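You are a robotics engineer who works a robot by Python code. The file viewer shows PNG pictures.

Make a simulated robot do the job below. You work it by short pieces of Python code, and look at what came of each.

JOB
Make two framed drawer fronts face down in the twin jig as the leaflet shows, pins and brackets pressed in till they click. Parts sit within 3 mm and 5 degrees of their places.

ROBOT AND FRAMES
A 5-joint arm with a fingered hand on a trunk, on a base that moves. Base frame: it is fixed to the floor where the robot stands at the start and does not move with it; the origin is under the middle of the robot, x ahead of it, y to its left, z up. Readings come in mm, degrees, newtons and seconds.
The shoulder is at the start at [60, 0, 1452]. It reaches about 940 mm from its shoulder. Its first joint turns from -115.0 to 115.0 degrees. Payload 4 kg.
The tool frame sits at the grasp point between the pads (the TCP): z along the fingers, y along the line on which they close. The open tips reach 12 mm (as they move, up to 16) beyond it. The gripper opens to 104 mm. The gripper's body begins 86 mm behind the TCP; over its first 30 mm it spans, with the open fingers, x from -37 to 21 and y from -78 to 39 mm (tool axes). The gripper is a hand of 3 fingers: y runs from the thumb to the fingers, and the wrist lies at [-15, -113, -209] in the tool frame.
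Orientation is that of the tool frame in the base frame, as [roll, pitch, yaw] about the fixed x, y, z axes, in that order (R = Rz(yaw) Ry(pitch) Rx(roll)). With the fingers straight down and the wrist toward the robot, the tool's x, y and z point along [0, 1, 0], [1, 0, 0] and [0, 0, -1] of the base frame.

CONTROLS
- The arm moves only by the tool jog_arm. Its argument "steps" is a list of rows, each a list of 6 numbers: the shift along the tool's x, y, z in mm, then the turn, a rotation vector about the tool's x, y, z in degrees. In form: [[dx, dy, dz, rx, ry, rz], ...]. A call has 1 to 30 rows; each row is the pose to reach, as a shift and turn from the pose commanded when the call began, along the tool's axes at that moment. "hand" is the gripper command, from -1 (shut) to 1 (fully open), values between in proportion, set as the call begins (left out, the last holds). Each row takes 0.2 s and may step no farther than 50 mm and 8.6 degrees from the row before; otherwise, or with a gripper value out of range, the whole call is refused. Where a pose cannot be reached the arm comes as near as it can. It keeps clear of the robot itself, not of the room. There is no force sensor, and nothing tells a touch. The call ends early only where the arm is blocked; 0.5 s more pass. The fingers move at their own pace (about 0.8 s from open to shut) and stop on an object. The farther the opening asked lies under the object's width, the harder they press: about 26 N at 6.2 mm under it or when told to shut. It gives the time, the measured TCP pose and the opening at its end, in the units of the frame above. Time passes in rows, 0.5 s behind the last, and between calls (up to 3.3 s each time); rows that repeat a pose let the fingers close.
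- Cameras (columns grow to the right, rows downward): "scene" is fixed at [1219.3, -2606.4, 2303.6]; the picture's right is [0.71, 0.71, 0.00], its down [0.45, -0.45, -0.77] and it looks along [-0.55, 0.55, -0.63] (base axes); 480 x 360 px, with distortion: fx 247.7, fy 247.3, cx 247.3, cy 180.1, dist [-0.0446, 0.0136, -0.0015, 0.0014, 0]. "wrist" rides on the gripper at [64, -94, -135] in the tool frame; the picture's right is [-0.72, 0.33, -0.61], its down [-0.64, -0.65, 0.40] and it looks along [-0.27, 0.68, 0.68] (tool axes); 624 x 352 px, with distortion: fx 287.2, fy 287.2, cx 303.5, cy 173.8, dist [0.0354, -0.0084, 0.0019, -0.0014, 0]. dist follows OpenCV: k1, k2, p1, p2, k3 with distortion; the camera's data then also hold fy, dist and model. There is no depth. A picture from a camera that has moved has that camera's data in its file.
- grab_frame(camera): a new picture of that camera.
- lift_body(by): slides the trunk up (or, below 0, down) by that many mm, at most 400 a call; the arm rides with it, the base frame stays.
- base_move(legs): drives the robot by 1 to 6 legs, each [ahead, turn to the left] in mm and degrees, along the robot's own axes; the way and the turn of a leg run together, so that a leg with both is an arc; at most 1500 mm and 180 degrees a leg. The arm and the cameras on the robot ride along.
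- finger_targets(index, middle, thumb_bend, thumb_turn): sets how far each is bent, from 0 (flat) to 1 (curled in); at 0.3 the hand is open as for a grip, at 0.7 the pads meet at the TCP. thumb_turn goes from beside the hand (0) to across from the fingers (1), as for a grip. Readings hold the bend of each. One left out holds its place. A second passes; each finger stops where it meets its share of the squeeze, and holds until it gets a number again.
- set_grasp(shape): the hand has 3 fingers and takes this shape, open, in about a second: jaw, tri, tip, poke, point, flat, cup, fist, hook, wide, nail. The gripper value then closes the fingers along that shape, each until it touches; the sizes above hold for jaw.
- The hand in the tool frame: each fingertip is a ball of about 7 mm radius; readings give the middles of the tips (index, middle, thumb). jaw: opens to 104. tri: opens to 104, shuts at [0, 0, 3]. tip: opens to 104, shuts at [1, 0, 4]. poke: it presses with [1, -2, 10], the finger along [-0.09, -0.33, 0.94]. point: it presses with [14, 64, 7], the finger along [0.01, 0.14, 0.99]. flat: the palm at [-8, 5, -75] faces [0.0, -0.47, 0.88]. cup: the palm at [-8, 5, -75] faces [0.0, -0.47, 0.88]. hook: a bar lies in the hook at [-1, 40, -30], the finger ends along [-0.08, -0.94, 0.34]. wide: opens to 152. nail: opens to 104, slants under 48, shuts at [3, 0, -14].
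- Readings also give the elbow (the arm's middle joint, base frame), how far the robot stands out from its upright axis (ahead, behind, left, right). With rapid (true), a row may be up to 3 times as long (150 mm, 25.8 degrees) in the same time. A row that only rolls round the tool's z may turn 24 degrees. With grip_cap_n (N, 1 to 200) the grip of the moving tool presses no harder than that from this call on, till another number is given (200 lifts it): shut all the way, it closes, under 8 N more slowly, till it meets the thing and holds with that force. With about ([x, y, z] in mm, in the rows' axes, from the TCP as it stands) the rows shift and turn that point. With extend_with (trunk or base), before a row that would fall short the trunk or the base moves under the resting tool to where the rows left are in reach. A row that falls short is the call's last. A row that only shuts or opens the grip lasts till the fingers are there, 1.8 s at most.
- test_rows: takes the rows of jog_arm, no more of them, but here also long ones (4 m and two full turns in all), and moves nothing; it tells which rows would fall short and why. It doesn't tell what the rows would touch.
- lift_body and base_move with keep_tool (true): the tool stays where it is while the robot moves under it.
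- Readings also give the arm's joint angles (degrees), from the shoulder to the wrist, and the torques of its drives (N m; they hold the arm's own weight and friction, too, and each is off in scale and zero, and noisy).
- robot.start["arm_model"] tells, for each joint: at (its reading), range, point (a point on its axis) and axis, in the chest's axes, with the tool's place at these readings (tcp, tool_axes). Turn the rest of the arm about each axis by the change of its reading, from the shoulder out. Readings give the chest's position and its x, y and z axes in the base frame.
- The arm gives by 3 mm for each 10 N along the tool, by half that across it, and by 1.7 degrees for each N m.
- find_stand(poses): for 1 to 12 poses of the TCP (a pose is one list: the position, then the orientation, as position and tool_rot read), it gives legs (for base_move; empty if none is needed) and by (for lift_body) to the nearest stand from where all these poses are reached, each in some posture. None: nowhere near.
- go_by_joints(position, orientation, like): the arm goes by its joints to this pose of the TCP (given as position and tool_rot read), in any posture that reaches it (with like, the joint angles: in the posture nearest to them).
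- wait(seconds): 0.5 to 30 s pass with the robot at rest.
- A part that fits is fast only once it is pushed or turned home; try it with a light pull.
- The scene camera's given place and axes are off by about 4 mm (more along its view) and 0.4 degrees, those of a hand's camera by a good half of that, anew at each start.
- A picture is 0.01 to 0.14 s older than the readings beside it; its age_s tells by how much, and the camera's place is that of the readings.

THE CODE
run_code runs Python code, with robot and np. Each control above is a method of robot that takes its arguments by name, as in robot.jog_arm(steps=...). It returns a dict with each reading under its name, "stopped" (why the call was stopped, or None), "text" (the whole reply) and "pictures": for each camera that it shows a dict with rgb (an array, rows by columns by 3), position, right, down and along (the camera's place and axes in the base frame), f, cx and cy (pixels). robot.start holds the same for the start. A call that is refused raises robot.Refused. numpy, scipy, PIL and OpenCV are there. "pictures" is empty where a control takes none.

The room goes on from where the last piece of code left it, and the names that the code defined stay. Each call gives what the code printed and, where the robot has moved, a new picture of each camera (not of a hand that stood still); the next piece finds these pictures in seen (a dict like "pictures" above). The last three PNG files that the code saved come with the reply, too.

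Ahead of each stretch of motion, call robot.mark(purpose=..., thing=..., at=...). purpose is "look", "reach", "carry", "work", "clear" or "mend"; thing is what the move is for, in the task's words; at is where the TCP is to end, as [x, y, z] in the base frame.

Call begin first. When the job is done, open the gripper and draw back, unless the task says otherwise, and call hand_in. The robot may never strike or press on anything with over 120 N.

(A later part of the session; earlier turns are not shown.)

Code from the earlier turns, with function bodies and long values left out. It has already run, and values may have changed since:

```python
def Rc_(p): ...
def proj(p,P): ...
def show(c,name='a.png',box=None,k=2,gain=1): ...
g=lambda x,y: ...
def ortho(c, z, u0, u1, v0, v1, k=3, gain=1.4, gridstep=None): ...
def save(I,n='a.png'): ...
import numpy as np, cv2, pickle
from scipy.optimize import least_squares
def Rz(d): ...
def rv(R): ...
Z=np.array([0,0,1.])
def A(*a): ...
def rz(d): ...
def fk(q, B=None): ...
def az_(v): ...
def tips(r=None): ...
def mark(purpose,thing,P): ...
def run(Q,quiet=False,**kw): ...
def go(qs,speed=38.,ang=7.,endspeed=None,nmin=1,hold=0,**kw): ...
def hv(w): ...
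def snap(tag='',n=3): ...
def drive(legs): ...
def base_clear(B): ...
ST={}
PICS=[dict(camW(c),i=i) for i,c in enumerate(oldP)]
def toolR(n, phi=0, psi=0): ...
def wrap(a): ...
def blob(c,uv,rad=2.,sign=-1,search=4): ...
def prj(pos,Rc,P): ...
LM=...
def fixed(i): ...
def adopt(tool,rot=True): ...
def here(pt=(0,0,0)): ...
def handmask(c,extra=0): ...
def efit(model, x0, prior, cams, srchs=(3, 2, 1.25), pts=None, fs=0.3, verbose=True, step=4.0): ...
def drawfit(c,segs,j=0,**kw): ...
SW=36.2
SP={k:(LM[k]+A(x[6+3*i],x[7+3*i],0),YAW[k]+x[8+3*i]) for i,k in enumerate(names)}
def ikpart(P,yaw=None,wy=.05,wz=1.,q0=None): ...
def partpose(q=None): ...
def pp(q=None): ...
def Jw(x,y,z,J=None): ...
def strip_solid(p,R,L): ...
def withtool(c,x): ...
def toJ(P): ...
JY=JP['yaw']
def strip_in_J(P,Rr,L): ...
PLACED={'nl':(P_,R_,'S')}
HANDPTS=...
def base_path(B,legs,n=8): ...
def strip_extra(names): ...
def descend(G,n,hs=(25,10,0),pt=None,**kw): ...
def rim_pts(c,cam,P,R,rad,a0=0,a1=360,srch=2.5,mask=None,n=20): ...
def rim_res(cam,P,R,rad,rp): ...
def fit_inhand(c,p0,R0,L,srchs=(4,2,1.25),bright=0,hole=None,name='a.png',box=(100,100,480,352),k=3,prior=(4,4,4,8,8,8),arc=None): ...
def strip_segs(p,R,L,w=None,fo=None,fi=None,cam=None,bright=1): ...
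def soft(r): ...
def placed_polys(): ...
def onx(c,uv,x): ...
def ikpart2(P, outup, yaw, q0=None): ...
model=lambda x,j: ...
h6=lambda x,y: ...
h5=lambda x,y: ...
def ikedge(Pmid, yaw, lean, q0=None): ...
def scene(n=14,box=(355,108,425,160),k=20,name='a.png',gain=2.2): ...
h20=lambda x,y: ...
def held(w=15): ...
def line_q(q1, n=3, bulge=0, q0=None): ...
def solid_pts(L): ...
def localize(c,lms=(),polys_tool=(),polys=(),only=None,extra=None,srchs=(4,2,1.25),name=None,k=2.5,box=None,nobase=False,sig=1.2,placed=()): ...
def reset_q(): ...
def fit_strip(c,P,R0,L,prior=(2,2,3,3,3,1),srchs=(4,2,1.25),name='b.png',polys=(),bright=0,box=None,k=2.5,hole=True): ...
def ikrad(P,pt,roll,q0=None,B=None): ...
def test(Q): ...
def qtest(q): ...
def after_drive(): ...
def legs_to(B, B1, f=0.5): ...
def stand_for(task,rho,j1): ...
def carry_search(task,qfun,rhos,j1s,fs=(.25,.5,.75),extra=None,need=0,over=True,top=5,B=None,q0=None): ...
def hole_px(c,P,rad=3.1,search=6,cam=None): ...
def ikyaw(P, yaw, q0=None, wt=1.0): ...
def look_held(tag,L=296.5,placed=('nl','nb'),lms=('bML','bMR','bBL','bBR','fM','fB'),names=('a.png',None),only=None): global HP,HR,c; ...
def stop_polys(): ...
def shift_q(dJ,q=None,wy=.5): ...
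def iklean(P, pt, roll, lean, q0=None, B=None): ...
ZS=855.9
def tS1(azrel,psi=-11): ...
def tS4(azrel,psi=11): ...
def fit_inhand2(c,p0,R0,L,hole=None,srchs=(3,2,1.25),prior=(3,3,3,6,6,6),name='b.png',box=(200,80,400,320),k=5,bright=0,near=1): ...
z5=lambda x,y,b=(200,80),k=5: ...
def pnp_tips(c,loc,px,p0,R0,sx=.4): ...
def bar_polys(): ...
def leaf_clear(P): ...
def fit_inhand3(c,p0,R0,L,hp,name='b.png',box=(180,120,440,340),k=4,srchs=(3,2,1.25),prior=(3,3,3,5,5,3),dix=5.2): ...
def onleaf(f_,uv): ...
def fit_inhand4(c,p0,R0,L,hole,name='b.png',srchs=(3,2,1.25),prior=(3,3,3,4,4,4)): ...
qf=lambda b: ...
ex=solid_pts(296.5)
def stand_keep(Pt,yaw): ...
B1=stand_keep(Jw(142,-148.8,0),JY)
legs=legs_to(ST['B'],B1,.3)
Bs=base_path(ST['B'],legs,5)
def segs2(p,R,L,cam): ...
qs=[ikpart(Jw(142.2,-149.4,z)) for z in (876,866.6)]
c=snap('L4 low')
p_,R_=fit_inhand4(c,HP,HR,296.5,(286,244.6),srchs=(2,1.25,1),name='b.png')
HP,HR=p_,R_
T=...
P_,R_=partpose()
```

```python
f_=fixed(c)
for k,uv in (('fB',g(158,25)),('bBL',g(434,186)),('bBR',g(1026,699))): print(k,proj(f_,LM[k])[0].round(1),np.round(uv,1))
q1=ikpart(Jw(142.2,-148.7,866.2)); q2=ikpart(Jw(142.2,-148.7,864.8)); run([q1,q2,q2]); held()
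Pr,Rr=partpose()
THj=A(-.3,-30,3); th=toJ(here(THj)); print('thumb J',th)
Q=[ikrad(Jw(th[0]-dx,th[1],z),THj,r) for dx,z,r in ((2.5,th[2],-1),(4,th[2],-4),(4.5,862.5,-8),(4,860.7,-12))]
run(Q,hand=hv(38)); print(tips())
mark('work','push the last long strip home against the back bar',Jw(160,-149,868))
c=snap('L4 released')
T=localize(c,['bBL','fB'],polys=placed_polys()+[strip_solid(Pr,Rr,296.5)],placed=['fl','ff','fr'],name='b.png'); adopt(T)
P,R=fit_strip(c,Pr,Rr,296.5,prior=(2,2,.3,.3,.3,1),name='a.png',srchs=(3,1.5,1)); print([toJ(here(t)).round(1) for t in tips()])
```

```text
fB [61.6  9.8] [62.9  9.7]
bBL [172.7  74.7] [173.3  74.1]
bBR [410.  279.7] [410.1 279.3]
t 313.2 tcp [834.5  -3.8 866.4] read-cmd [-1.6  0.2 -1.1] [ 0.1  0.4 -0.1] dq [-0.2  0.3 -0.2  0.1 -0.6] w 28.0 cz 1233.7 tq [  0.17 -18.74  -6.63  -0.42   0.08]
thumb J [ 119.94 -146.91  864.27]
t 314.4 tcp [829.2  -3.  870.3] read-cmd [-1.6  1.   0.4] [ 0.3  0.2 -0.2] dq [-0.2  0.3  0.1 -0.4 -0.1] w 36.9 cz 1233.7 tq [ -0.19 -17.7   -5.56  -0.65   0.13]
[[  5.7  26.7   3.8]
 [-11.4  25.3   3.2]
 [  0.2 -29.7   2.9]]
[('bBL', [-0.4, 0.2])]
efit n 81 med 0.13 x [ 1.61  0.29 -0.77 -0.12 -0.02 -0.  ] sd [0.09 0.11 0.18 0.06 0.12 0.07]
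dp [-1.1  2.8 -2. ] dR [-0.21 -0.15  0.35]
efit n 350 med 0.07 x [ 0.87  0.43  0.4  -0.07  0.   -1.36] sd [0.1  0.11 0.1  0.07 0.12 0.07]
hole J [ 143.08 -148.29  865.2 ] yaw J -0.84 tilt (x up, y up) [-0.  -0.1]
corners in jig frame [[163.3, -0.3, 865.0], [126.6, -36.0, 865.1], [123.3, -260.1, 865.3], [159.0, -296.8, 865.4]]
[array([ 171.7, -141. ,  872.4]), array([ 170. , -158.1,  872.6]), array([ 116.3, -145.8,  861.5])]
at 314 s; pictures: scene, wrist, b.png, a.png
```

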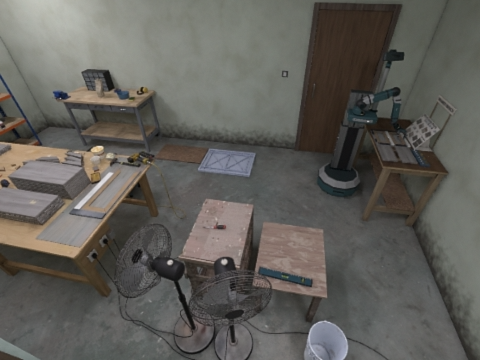

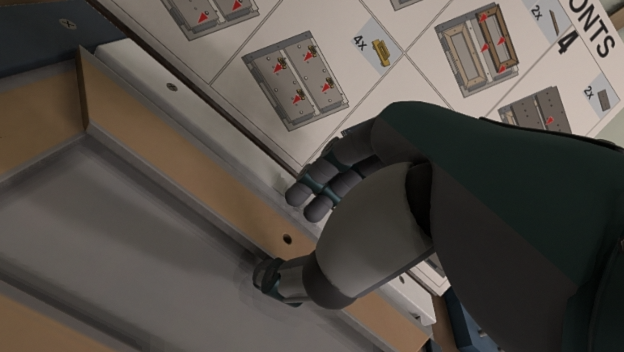

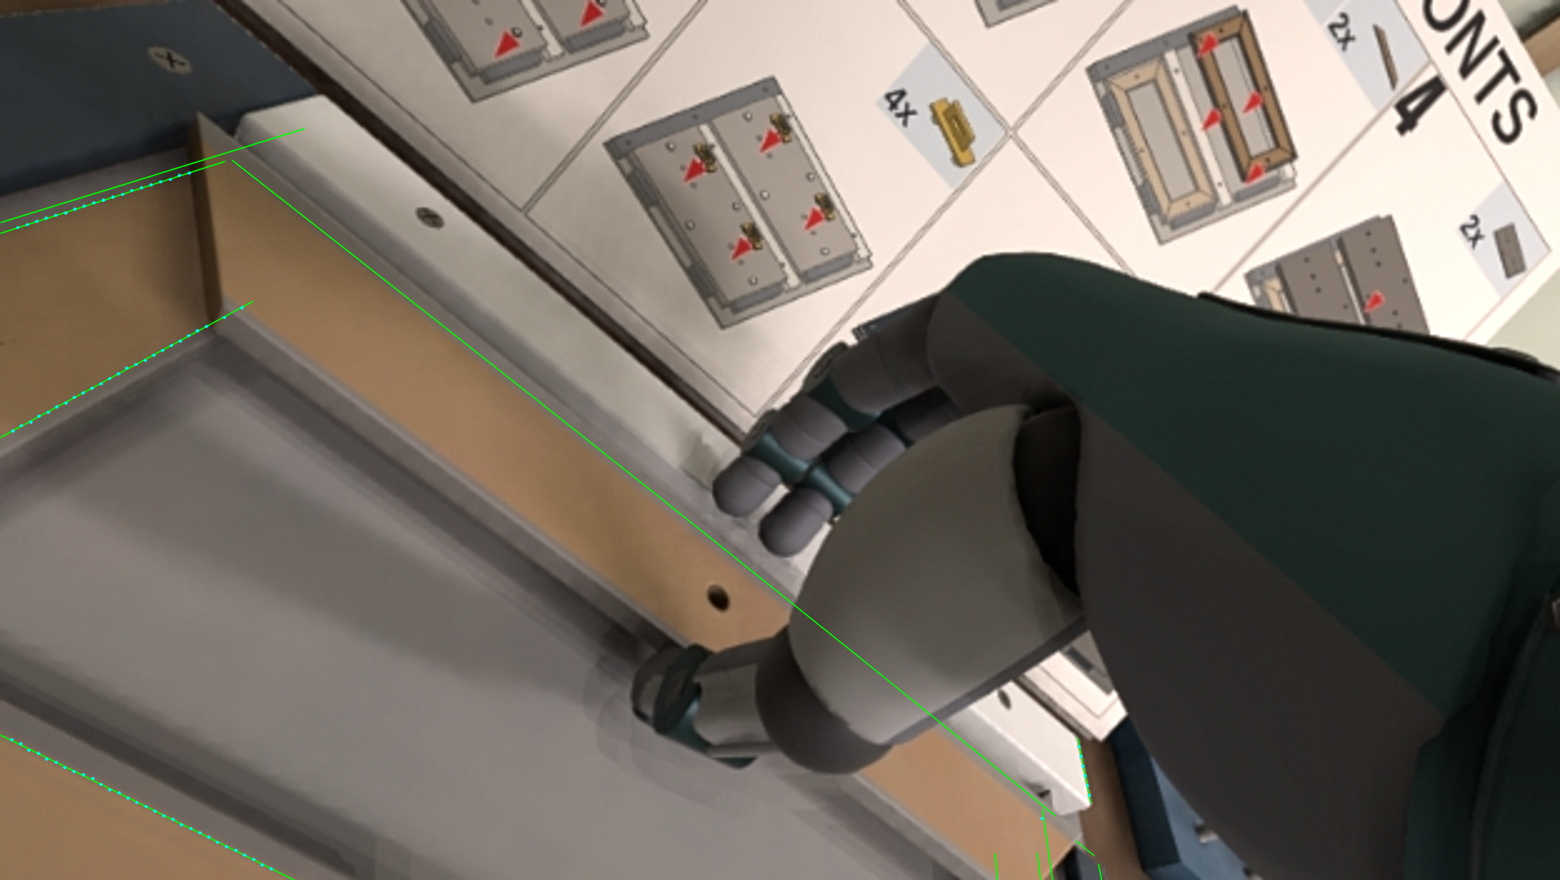

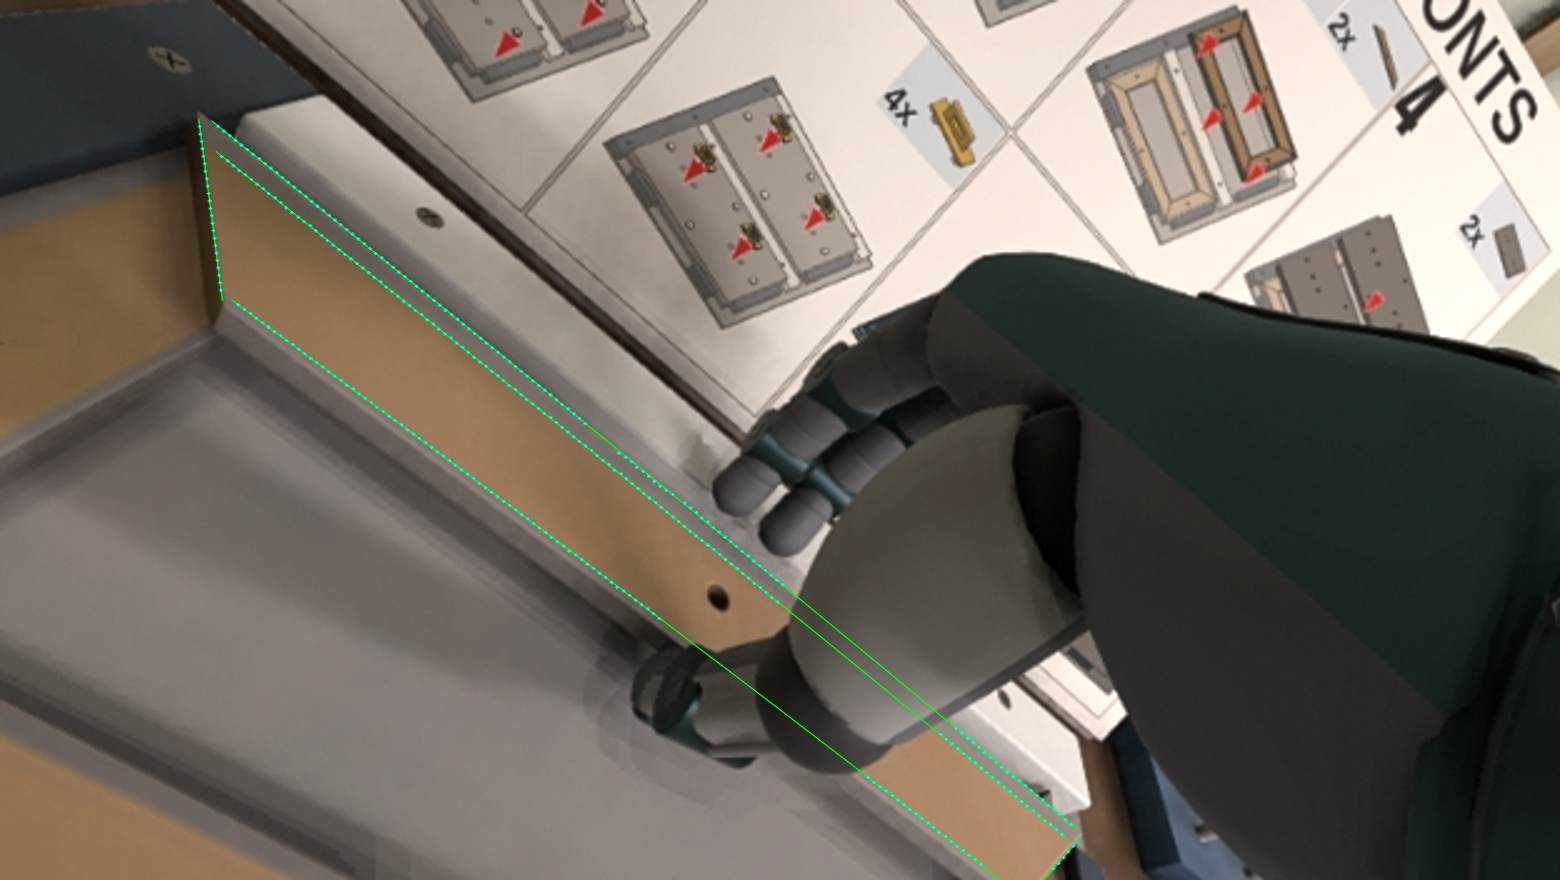

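```python
THj=A(0,-29.7,2.9)
Q=[ikrad(Jw(x,y,z),THj,-12) for x,y,z in ((115.5,-150,860.5),(116,-154.5,859.7),(119,-154.5,859.7),(122,-154.4,859.7),(125,-154.3,859.7),(128,-154.2,859.7),(130.5,-154.1,859.7),(132.5,-154,859.7),(133.6,-154,859.7))]
print(min(leaf_clear(HANDPTS@fk(q)[1].T+fk(q)[0]) for q in Q))
run(Q)
c=snap('L4 pushed'); Pr=Jw(158,-148.7,861); Rr=Rz(JY)
T=localize(c,['bBL','fB'],polys=placed_polys()+[strip_solid(Pr+Z*4,Rr,296.5)],placed=['fl','ff','fr'],name=None); adopt(T); print([toJ(here(t)).round(1) for t in tips()])
show(c,'a.png',k=2.5,gain=1.5)
```

```text
24.73685900358477
t 316.7 tcp [845.7 -12.  867.5] read-cmd [-2.6 -0.5 -1.2] [ 0.3  0.2 -0. ] dq [-0.2  0.2  0.1 -0.3 -0.1] w 36.8 cz 1233.7 tq [ -0.08 -19.2   -5.54  -0.63   0.11]
[('bBL', [0.3, -0.4])]
efit n 30 med 0.17 x [ 0.73  0.26 -0.85 -0.1  -0.03  0.01] sd [0.52 0.2  0.2  0.09 0.12 0.1 ]
dp [-2.3  1.8 -1.9] dR [-0.05 -0.11  0.25]
[array([ 187.8, -150.6,  870.6]), array([ 186.4, -167.5,  870.6]), array([ 133.7, -154.8,  860.6])]
at 317 s; pictures: scene, wrist, a.png
```

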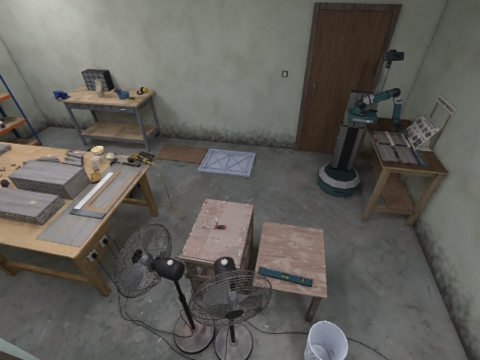

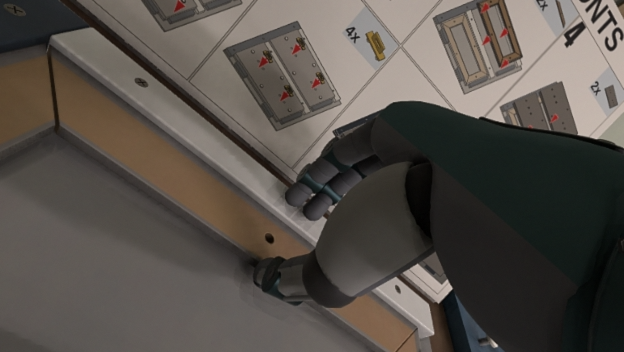

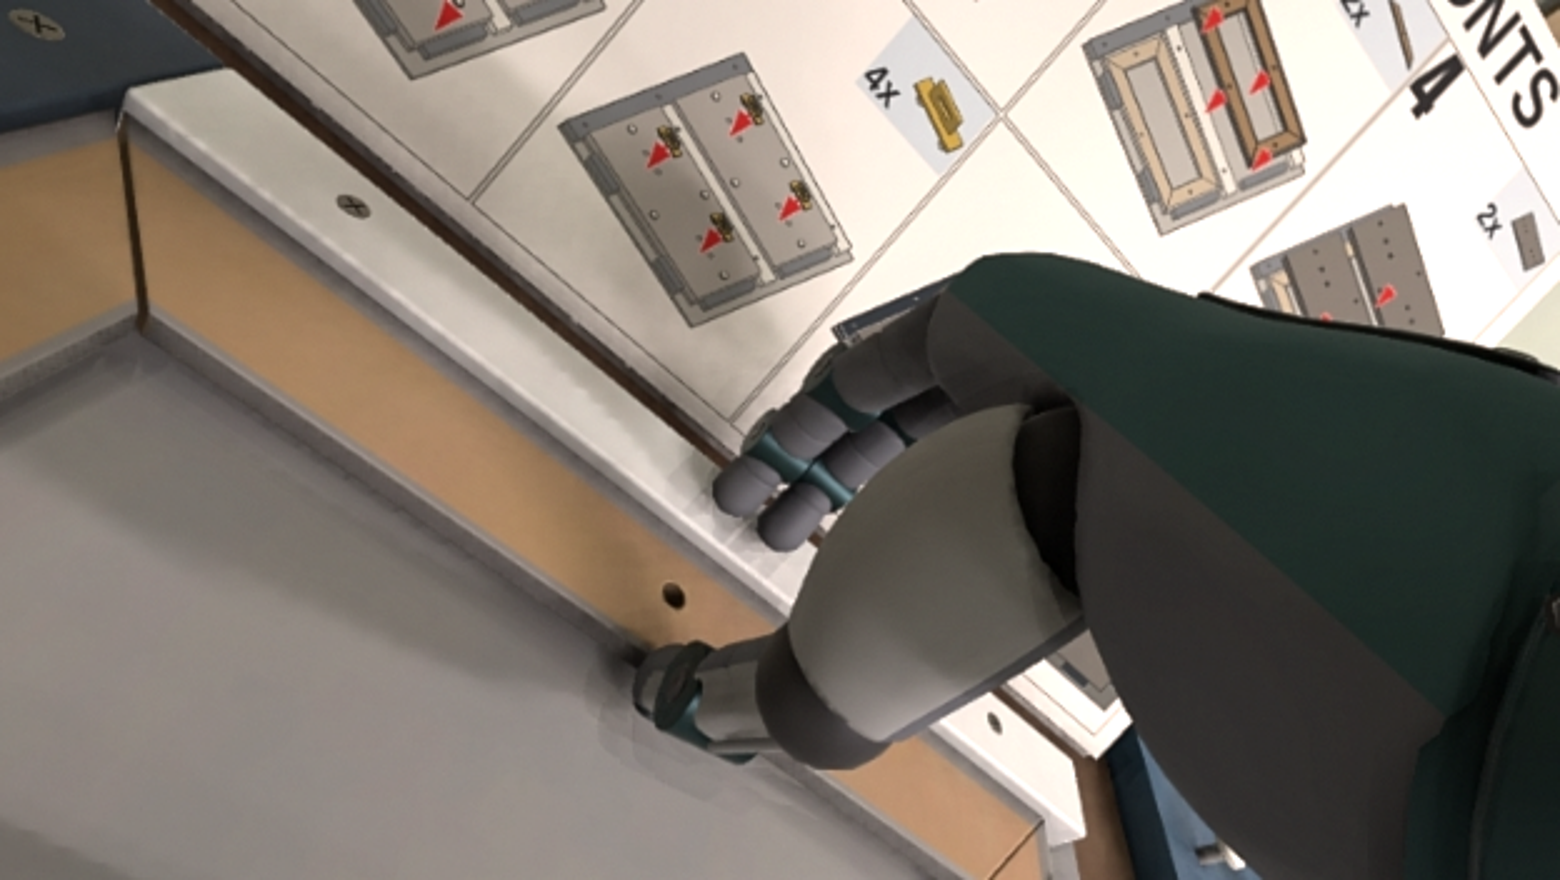

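```python
Pfb=hole_px(c,Jw(158,-148.7,ZS)); print(toJ(Pfb))
PLACED['fb']=(Jw(158,-148.7,ZS),Rz(JY),'L'); SP.pop('L4')
tags={p['tag']:p['i'] for p in PICS}
for n,t in zip('abc',['ov2','nr swung','S4 over bay']): show(PICS[tags[t]],n+'.png',k=2.5,gain=1.5)
```

```text
[ 157.98 -149.58  855.9 ]
at 317 s; pictures: a.png, b.png, c.png
```

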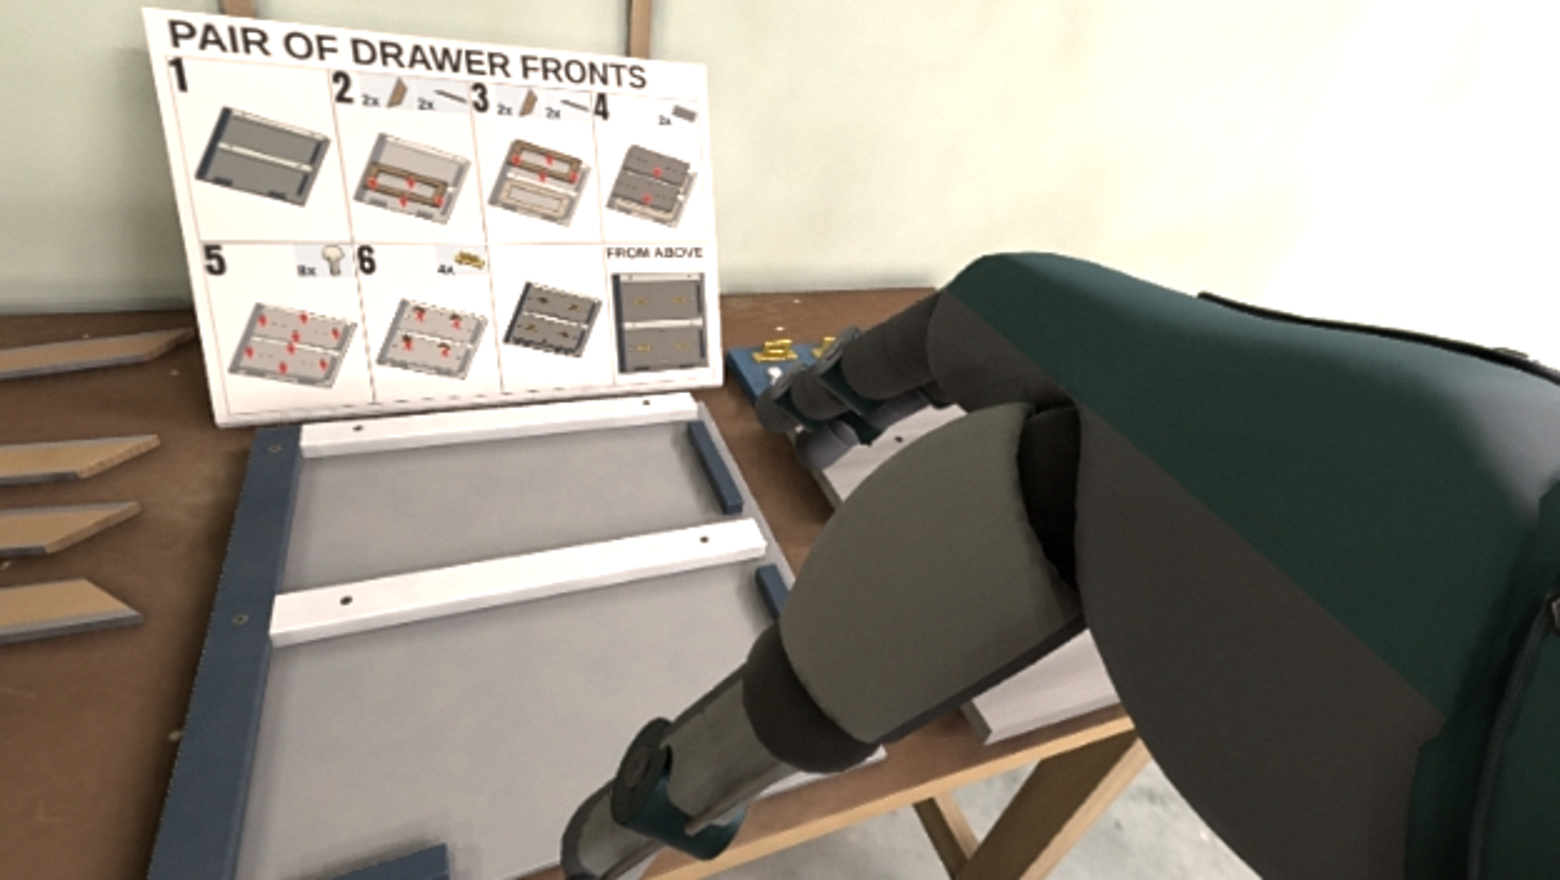

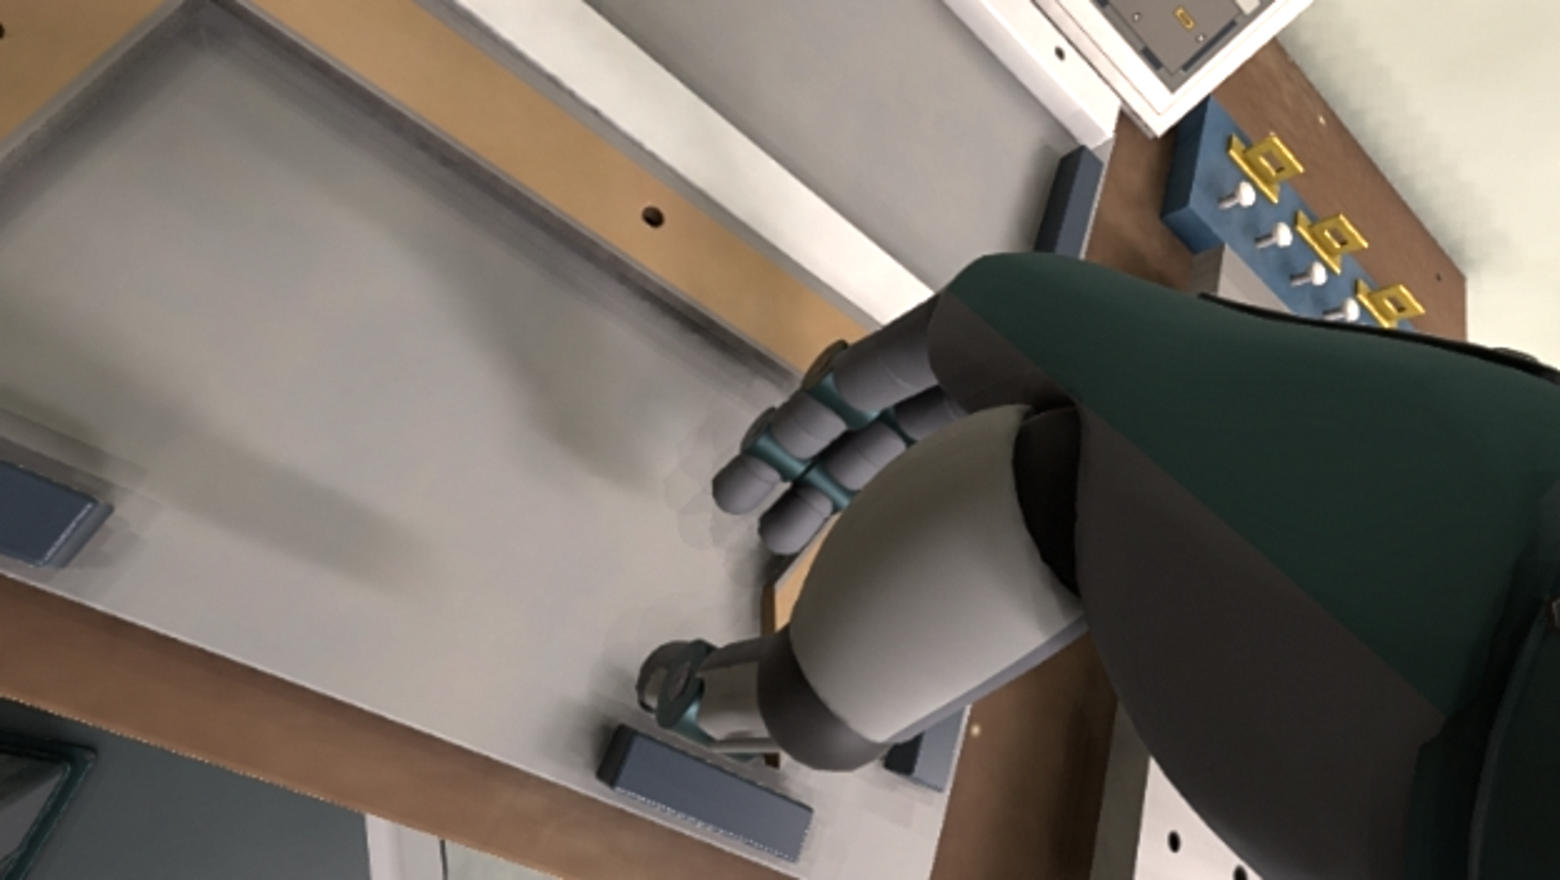

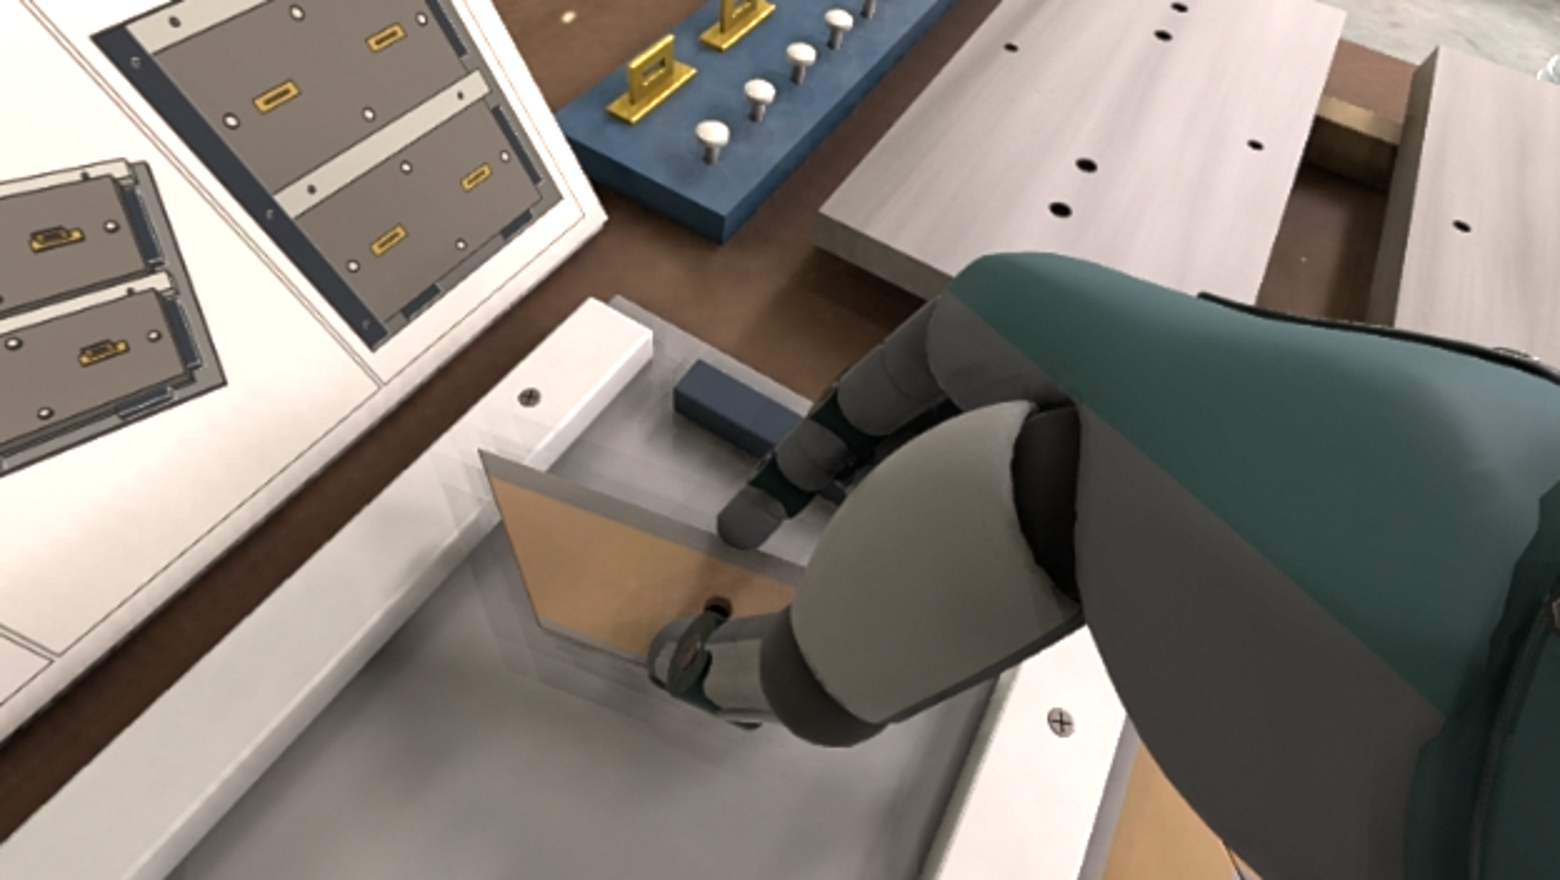

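```python
def visfrac(c,P):
    f_=fixed(c); Q=(P-f_['position'])@Rc_(f_).T; ok=(Q[:,2]>10)&(np.hypot(Q[:,0],Q[:,1])<1.5*Q[:,2]); uv=prj(f_['position'],Rc_(f_),P); m=handmask(c)
    ok&=(uv[:,0]>0)&(uv[:,0]<623)&(uv[:,1]>0)&(uv[:,1]<351); ok[ok]&=~m[uv[ok,1].astype(int),uv[ok,0].astype(int)]; return ok.mean()
gr=lambda u0,u1,v0,v1,z:np.array([[u,v,z] for u in np.linspace(u0,u1,8) for v in np.linspace(v0,v1,12)])
for p in PICS:
    a=[visfrac(p,gr(*b)) for b in ((510,660,-540,-240,878),(700,850,-540,-240,878),(865,970,-520,-225,865))]
    if max(a)>.25: print(p['i'],p['tag'],'tool' in p,np.round(a,2),fixed(p)['position'].round())
```

```text
1 strips True [0.01 0.51 0.92] [ 491.  202. 1275.]
2 stand1 True [0.   0.16 0.91] [ 630.   92. 1275.]
9 carry S2 True [0.   0.16 1.  ] [ 735.  379. 1072.]
10 over near bay True [0.32 0.04 0.  ] [ 584.  147. 1064.]
19 S3 above True [0.67 0.57 0.56] [ 585.  -62. 1052.]
20 S3 down False [0.67 0.45 0.4 ] [ 578.  -45. 1021.]
21 S3 released True [0.66 0.42 0.36] [ 580.  -45. 1019.]
22 S3 pushed True [0.15 1.   1.  ] [563. -27. 983.]
23 S3 pushed2 True [0.14 1.   1.  ] [564. -28. 983.]
24 S3 pushed3 True [0.16 1.   1.  ] [567. -27. 983.]
25 S3 top True [0.55 1.   0.91] [ 586.  -67. 1008.]
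26 S3 dragged True [0.57 1.   0.9 ] [ 588.  -65. 1009.]
27 S3 dragged2 True [0.56 1.   0.99] [ 590.  -57. 1010.]
28 S3 front True [0.24 1.   0.81] [534. -29. 986.]
29 S3 on edge True [0.24 1.   0.81] [534. -29. 986.]
30 S3 rec1 True [0.1 1.  1. ] [547. -26. 984.]
31 S3 rec2 True [0.38 1.   1.  ] [524. -21. 983.]
32 S3 rec3 True [0.29 1.   1.  ] [538. -19. 975.]
33 S3 rec4 True [0.28 1.   1.  ] [541. -19. 973.]
34 S3 rec5 False [0.24 1.   1.  ] [544. -20. 977.]
35 S3 rec6 True [0.26 1.   1.  ] [556.  -2. 983.]
36 S3 pushed4 True [0.15 1.   1.  ] [566. -26. 982.]
56 nr swung True [0.02 0.03 0.52] [ 538.    5. 1045.]
57 nr pushed back True [0.02 0.26 0.85] [ 545.  -27. 1025.]
81 front right mitre True [0.1  0.1  0.61] [ 484.  -53. 1017.]
82 front nudged True [0.1  0.1  0.62] [ 480.  -49. 1017.]
92 S4 over bay True [0.26 0.69 0.54] [ 764.  -46. 1052.]
93 S4 down False [0.2  0.53 0.33] [ 761.  -49. 1025.]
95 S4 pushed True [0.   0.   0.32] [763. -31. 992.]
96 S4 pushed2 True [0.   0.   0.31] [763. -32. 991.]
at 317 s; pictures: none, as the robot has not moved
```

```python
show(PICS[19],'a.png',k=2.5,gain=1.3); show(PICS[25],'b.png',k=2.5,gain=1.3)
I=np.hstack([ortho(fixed(i),878.9,480,1000,-600,-190,k=1.8,gain=1.2,gridstep=50) for i in (19,92)]); save(I,'c.png')
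```

```text
at 317 s; pictures: a.png, b.png, c.png
```

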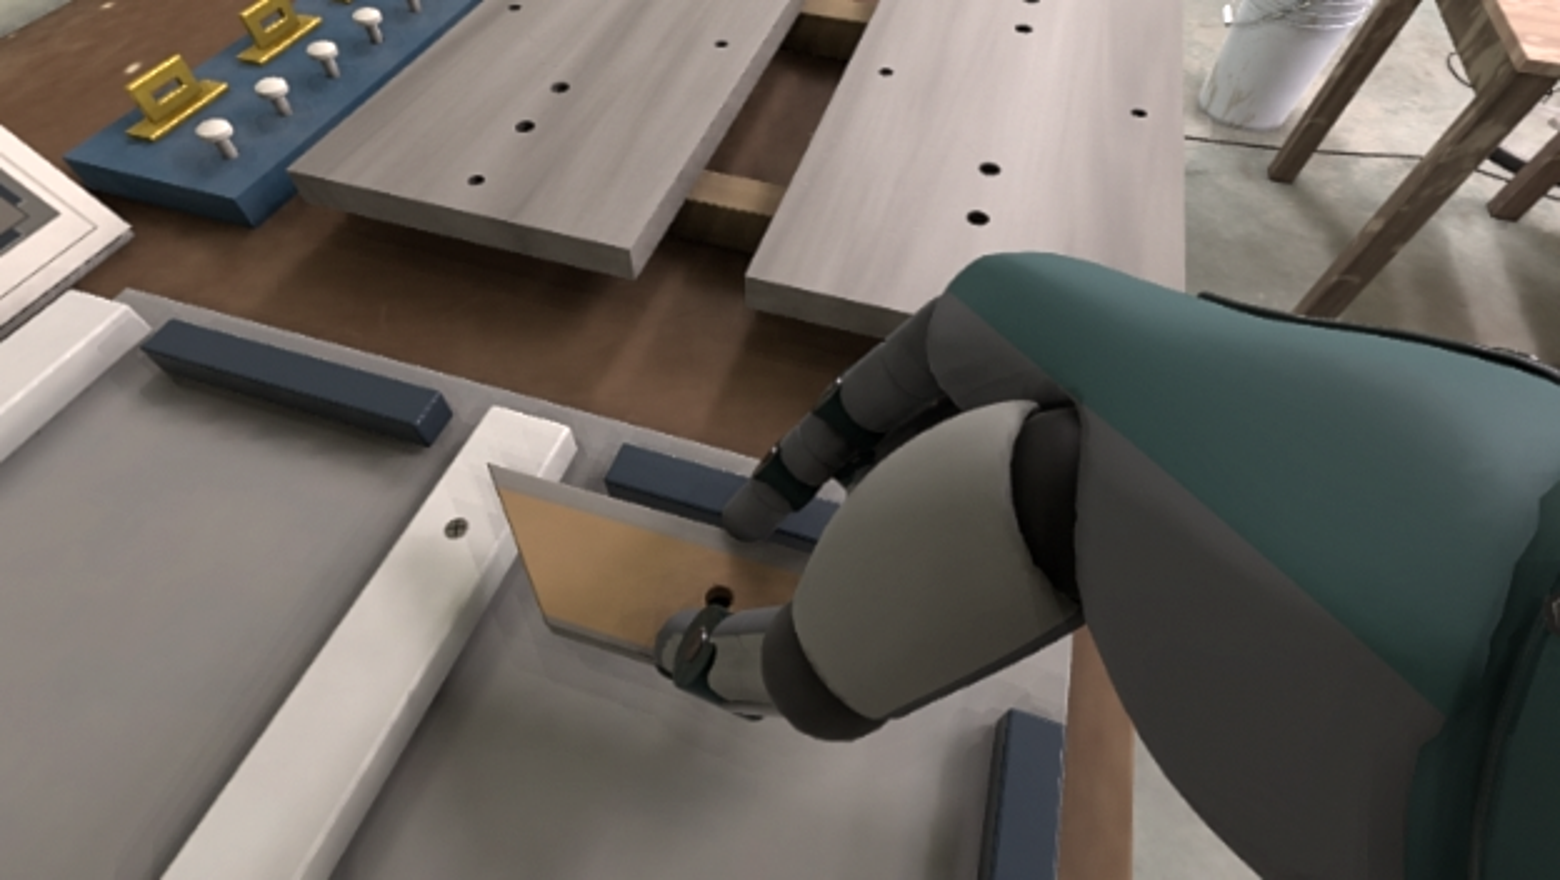

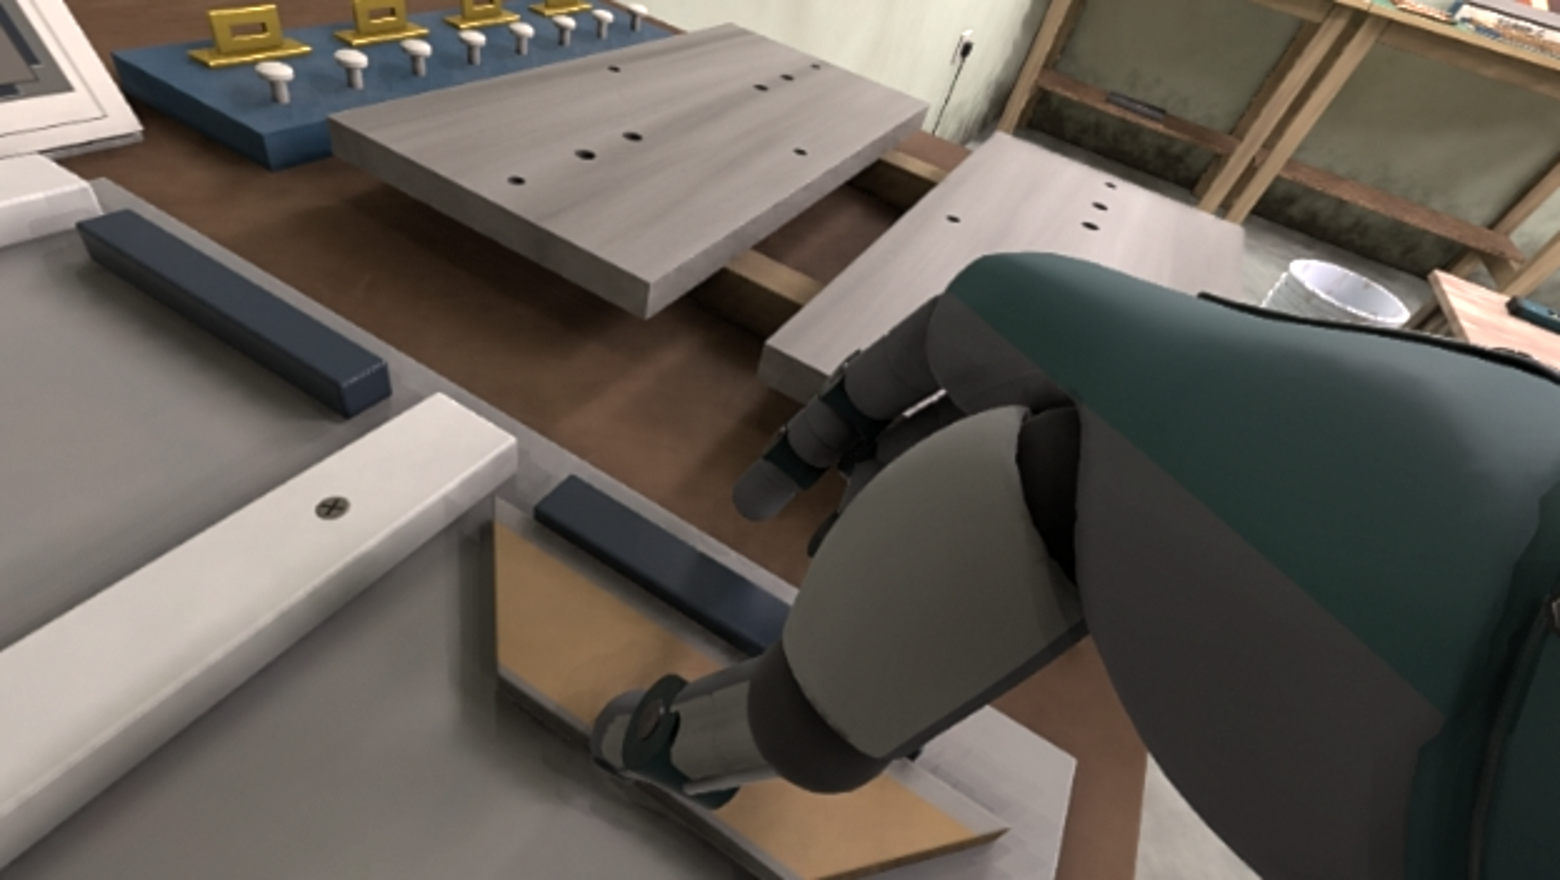

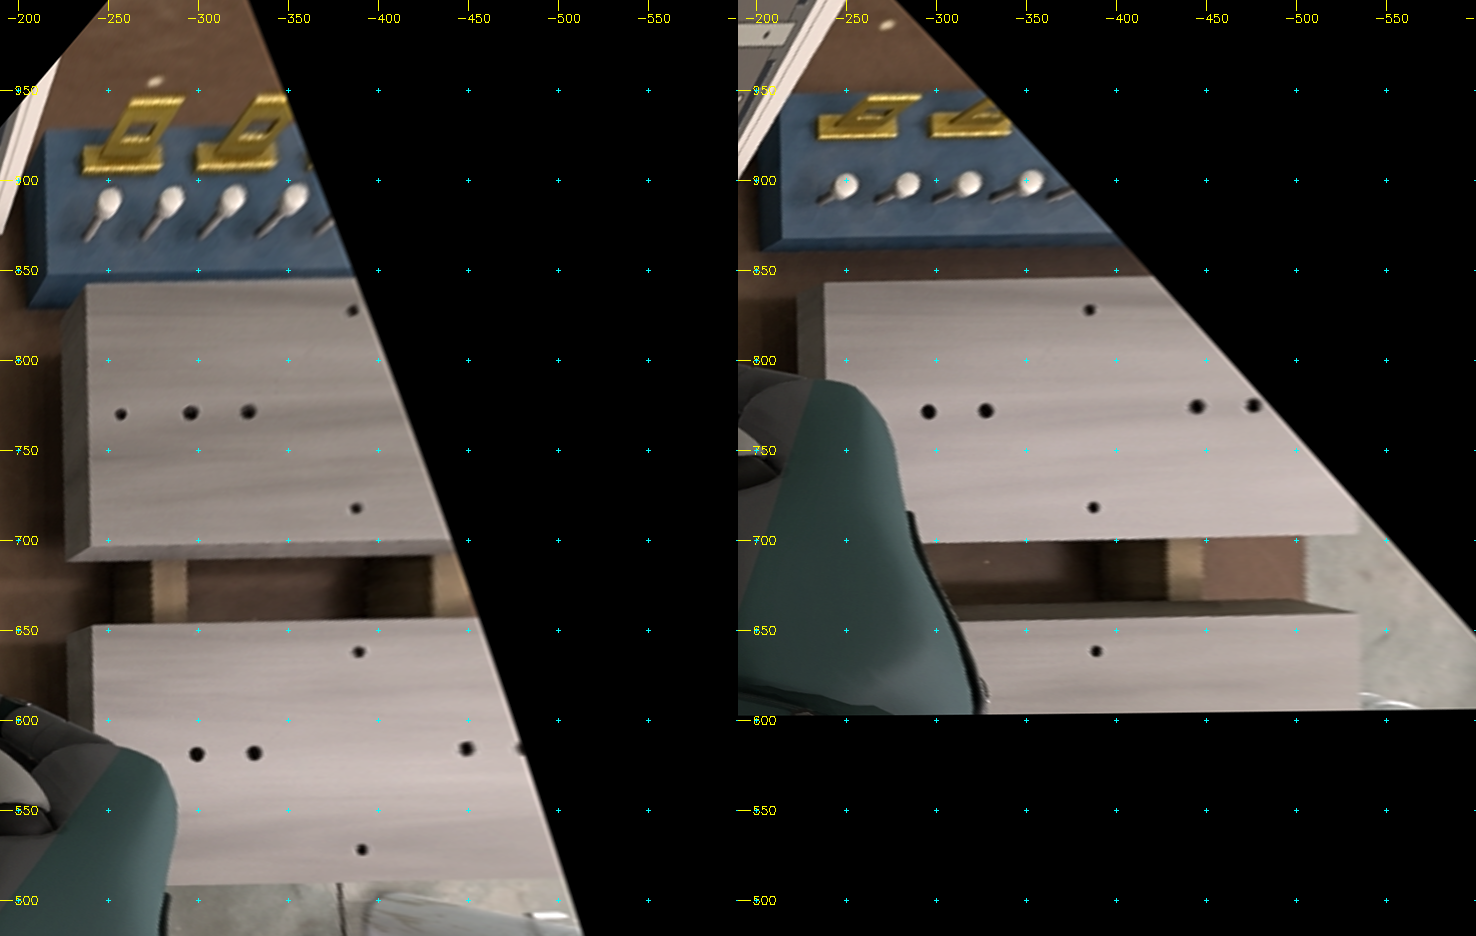

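```python
def pan_holes(d=(55,130.2,58.5,90.5)):
    a,b,e,f=d; return dict(b=A(a,0,0),f=A(-a,0,0),l=A(0,b,0),r=A(0,-b,0),l1=A(0,f,0),l2=A(0,e,0),r2=A(0,-e,0),r1=A(0,-f,0))
PAN0={'N':(A(583,-390,878.9),1.1),'F':(A(772.5,-386.5,878.9),1.1)}
views=[19,22,25,27,28,31,35,92,57,1]
obs=[]
for i in views:
    c_=PICS[i]; f_=fixed(c_); m=handmask(c_) if i>2 else handmask(c_,12)
    for n,(P,yw) in PAN0.items():
        for k,h in pan_holes().items():
            Ph=P+rz(yw)@h; Qc=Rc_(f_)@(Ph-f_['position'])
            if Qc[2]<20 or np.hypot(*Qc[:2])>1.4*Qc[2]: continue
            a=proj(f_,Ph)[0]
            if not(8<a[0]<615 and 8<a[1]<343) or m[int(a[1]),int(a[0])]: continue
            uv=blob(c_,a,rad=max(1.2,287*2.7/np.linalg.norm(Qc)),search=2)
            if uv is not None and np.linalg.norm(uv-a)<3: obs.append((i,n,k,uv))
print(len(obs))
def res(x):
    d=x[:4]; H=pan_holes(d); r=[]
    cams={i:withtool(PICS[i],x[11+6*j:17+6*j]) for j,i in enumerate(views)}
    for i,n,k,uv in obs:
        o=x[5:8] if n=='N' else x[8:11]
        r.append((prj(cams[i]['position'],Rc_(cams[i]),A(o[0],o[1],x[4])+rz(o[2])@H[k])[0]-uv)/.2)
    r.append((x[11:].reshape(-1,6)/A(.4,.4,.4,.1,.1,.1)).ravel()); return np.concatenate(r)
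o=least_squares(res,np.r_[55,130.2,58.5,90.5,878.9,583,-390,1.1,772.5,-386.5,1.1,np.zeros(6*len(views))],loss='soft_l1',f_scale=1.5,max_nfev=20)
print(o.x[:11],np.sqrt(np.diag(np.linalg.inv(o.jac.T@o.jac)))[:11],np.median(abs(o.fun)))
PD=o.x[:4].copy(); PAN={'N':(A(o.x[5],o.x[6],o.x[4]),o.x[7]),'F':(A(o.x[8],o.x[9],o.x[4]),o.x[10])}
VC={i:withtool(PICS[i],o.x[11+6*j:17+6*j]) for j,i in enumerate(views)}
def pan_segs(P,R,cam,W=146.3,L=296.5,T=15.,bottom=True):
    S=[]; f=lambda x,y,z=0:P+R@A(x,y,z); w=W/2; h=L/2
    for a,b,nr in (((w,-h+2),(w,h-2),A(1,0,0)),((w-2,h),(-w+2,h),A(0,1,0)),((-w,h-2),(-w,-h+2),A(-1,0,0)),((-w+2,-h),(w-2,-h),A(0,-1,0))):
        S.append((f(*a),f(*b),0))
        if bottom: S.append((f(*a,-T),f(*b,-T),0) if (cam-f(*a))@(R@nr)>0 else (f(*a)+1e5,f(*b)+1e5,0))
    return S
cams=[VC[i] for i in (19,25,27,92)]
def model(x,j):
    c_=cams[j]; return c_,sum([pan_segs(P,rz(yw),c_['position'],146.3+x[0],296.5+x[1],15+x[2]) for P,yw in PAN.values()],[])
x=efit(model,np.zeros(3),[5,5,5],cams,(2.5,1.5,1.)); print(146.3+x[0],296.5+x[1],15+x[2])
save(drawfit(*model(x,0),0,k=2.5),'a.png')
```

```text
80
[  55.17  130.34   59.07   91.11  877.7   582.7  -391.69    1.09  773.13 -388.36    1.11] [0.15 0.39 0.22 0.29 0.36 0.24 0.89 0.08 0.49 0.86 0.06] 0.3192908329571572
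efit n 872 med 0.12 x [ 0.24  0.61 -0.13] sd [0.08 0.15 0.09]
146.53932040717683 297.10731617782903 14.873621337481392
at 317 s; pictures: a.png
```

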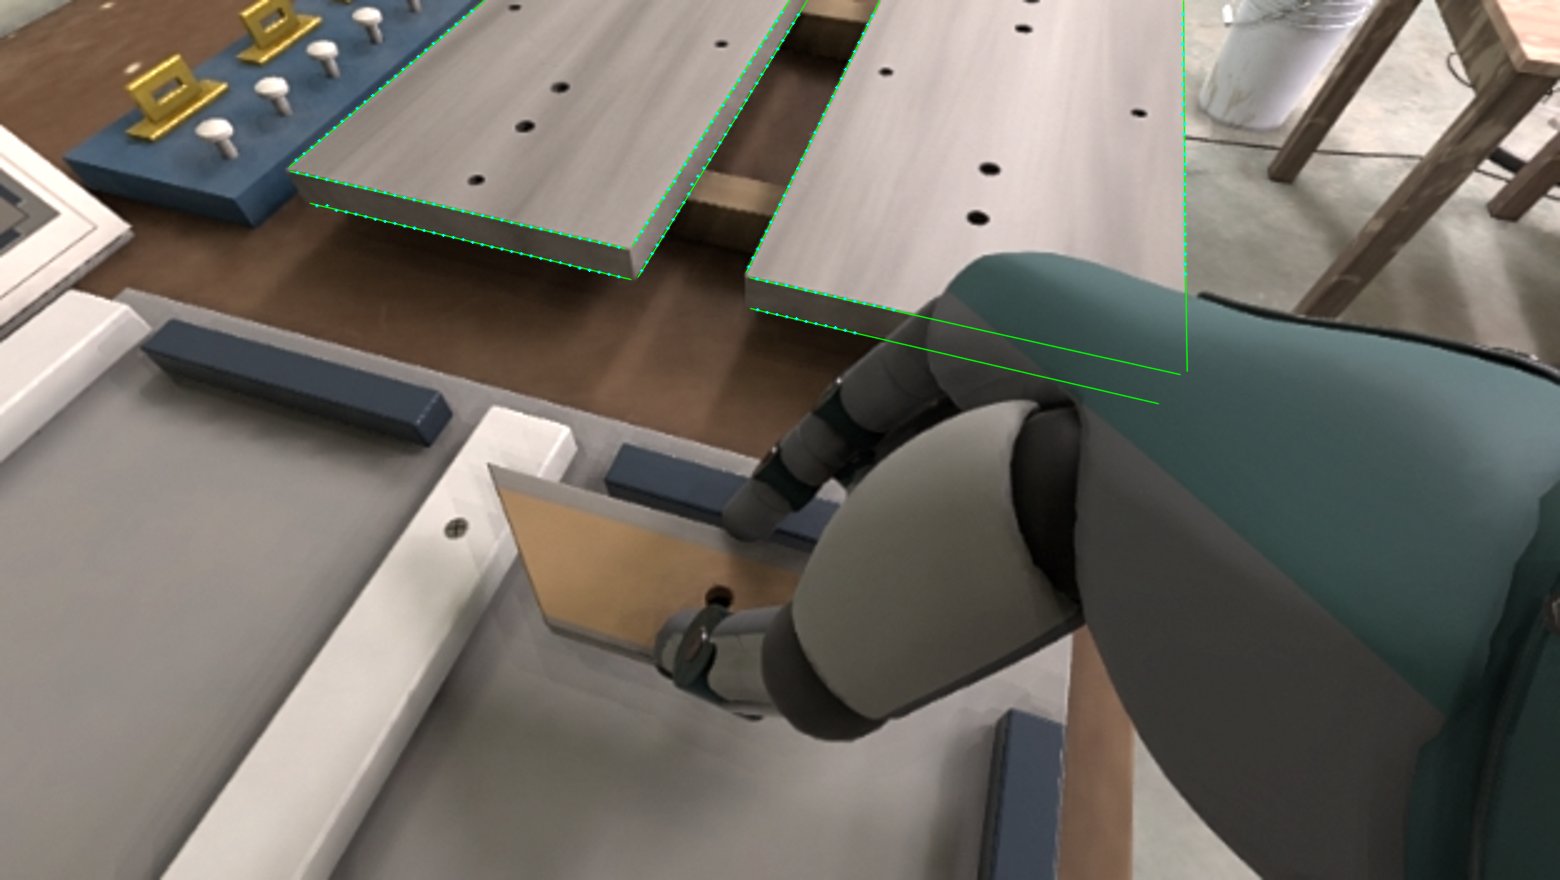

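```python
PW,PL,PT=146.4,296.7,15.
BAY={'F':Jw(102.5,-148.8,ZS+PT),'N':Jw(-73.35,-148.7,ZS+PT)}
Pf,yf=PAN['F']; print(Pf,toJ(Pf),BAY)
h=az_(Pf-BAY['F']); print('heading',h)
task=(Pf,toolR(yf))
for rho in (385,395,405,415):
    B1=stand_for(task,rho,h-yf); lg=legs_to(ST['B'],B1,.5); print(rho,B1.round(1),np.round(lg,1).tolist(),round(min(base_clear(b) for b in base_path(ST['B'],lg))))
print(robot.start['text'][:1500])
```

```text
[ 773.13 -388.36  877.7 ] [  79.45 -529.97  877.7 ] {'F': array([788.66,  -6.82, 870.9 ]), 'N': array([612.84, -10.18, 870.9 ])}
heading -92.33040067077691
385 [ 278.  -353.2  -92.3 1233.7] [[193.6, 6.7], [193.6, -5.2]] -20
395 [ 268.  -353.4  -92.3 1233.7] [[193.7, 3.8], [193.7, -2.3]] -20
405 [ 258.  -353.6  -92.3 1233.7] [[194.0, 0.8], [194.0, 0.7]] -15
415 [ 248.  -353.8  -92.3 1233.7] [[194.5, -2.1], [194.5, 3.6]] -5
clock: 0.0
position: [296.9, -140.4, 1019.4]
tool_rot: [-179.9, -0.3, 55.9]
gripper_width: 103.7
shape: jaw
bend: [0.3, 0.3, 0.3, 0.97]
fingertips: [[5.9, 57.8, 2.4], [-10.9, 59.2, 4.7], [-0.2, -58.9, 1.2]]
joint angles: [34.0, 68.2, 0.0, 145.9, 0.0, -71.1, 0.3]
joint torques: [0.05, -13.32, -1.01, 2.31, 0.0, -0.47, 0.06]
elbow: [332.2, -183.8, 1543.1]
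trunk travel left (down, up): [-965.0, 25.0]
robot x, y, heading: [2.4, -2.2, -0.0]
stands out: [416.0, 286.0, 326.0, 326.0]
chest position: [1.3, 1.0, 1450.8]
chest axes: [[1.0, 0.0, 0.0], [0.0, 1.0, 0.0], [0.0, 0.0, 1.0]]
at 317 s; pictures: none, as the robot has not moved
```

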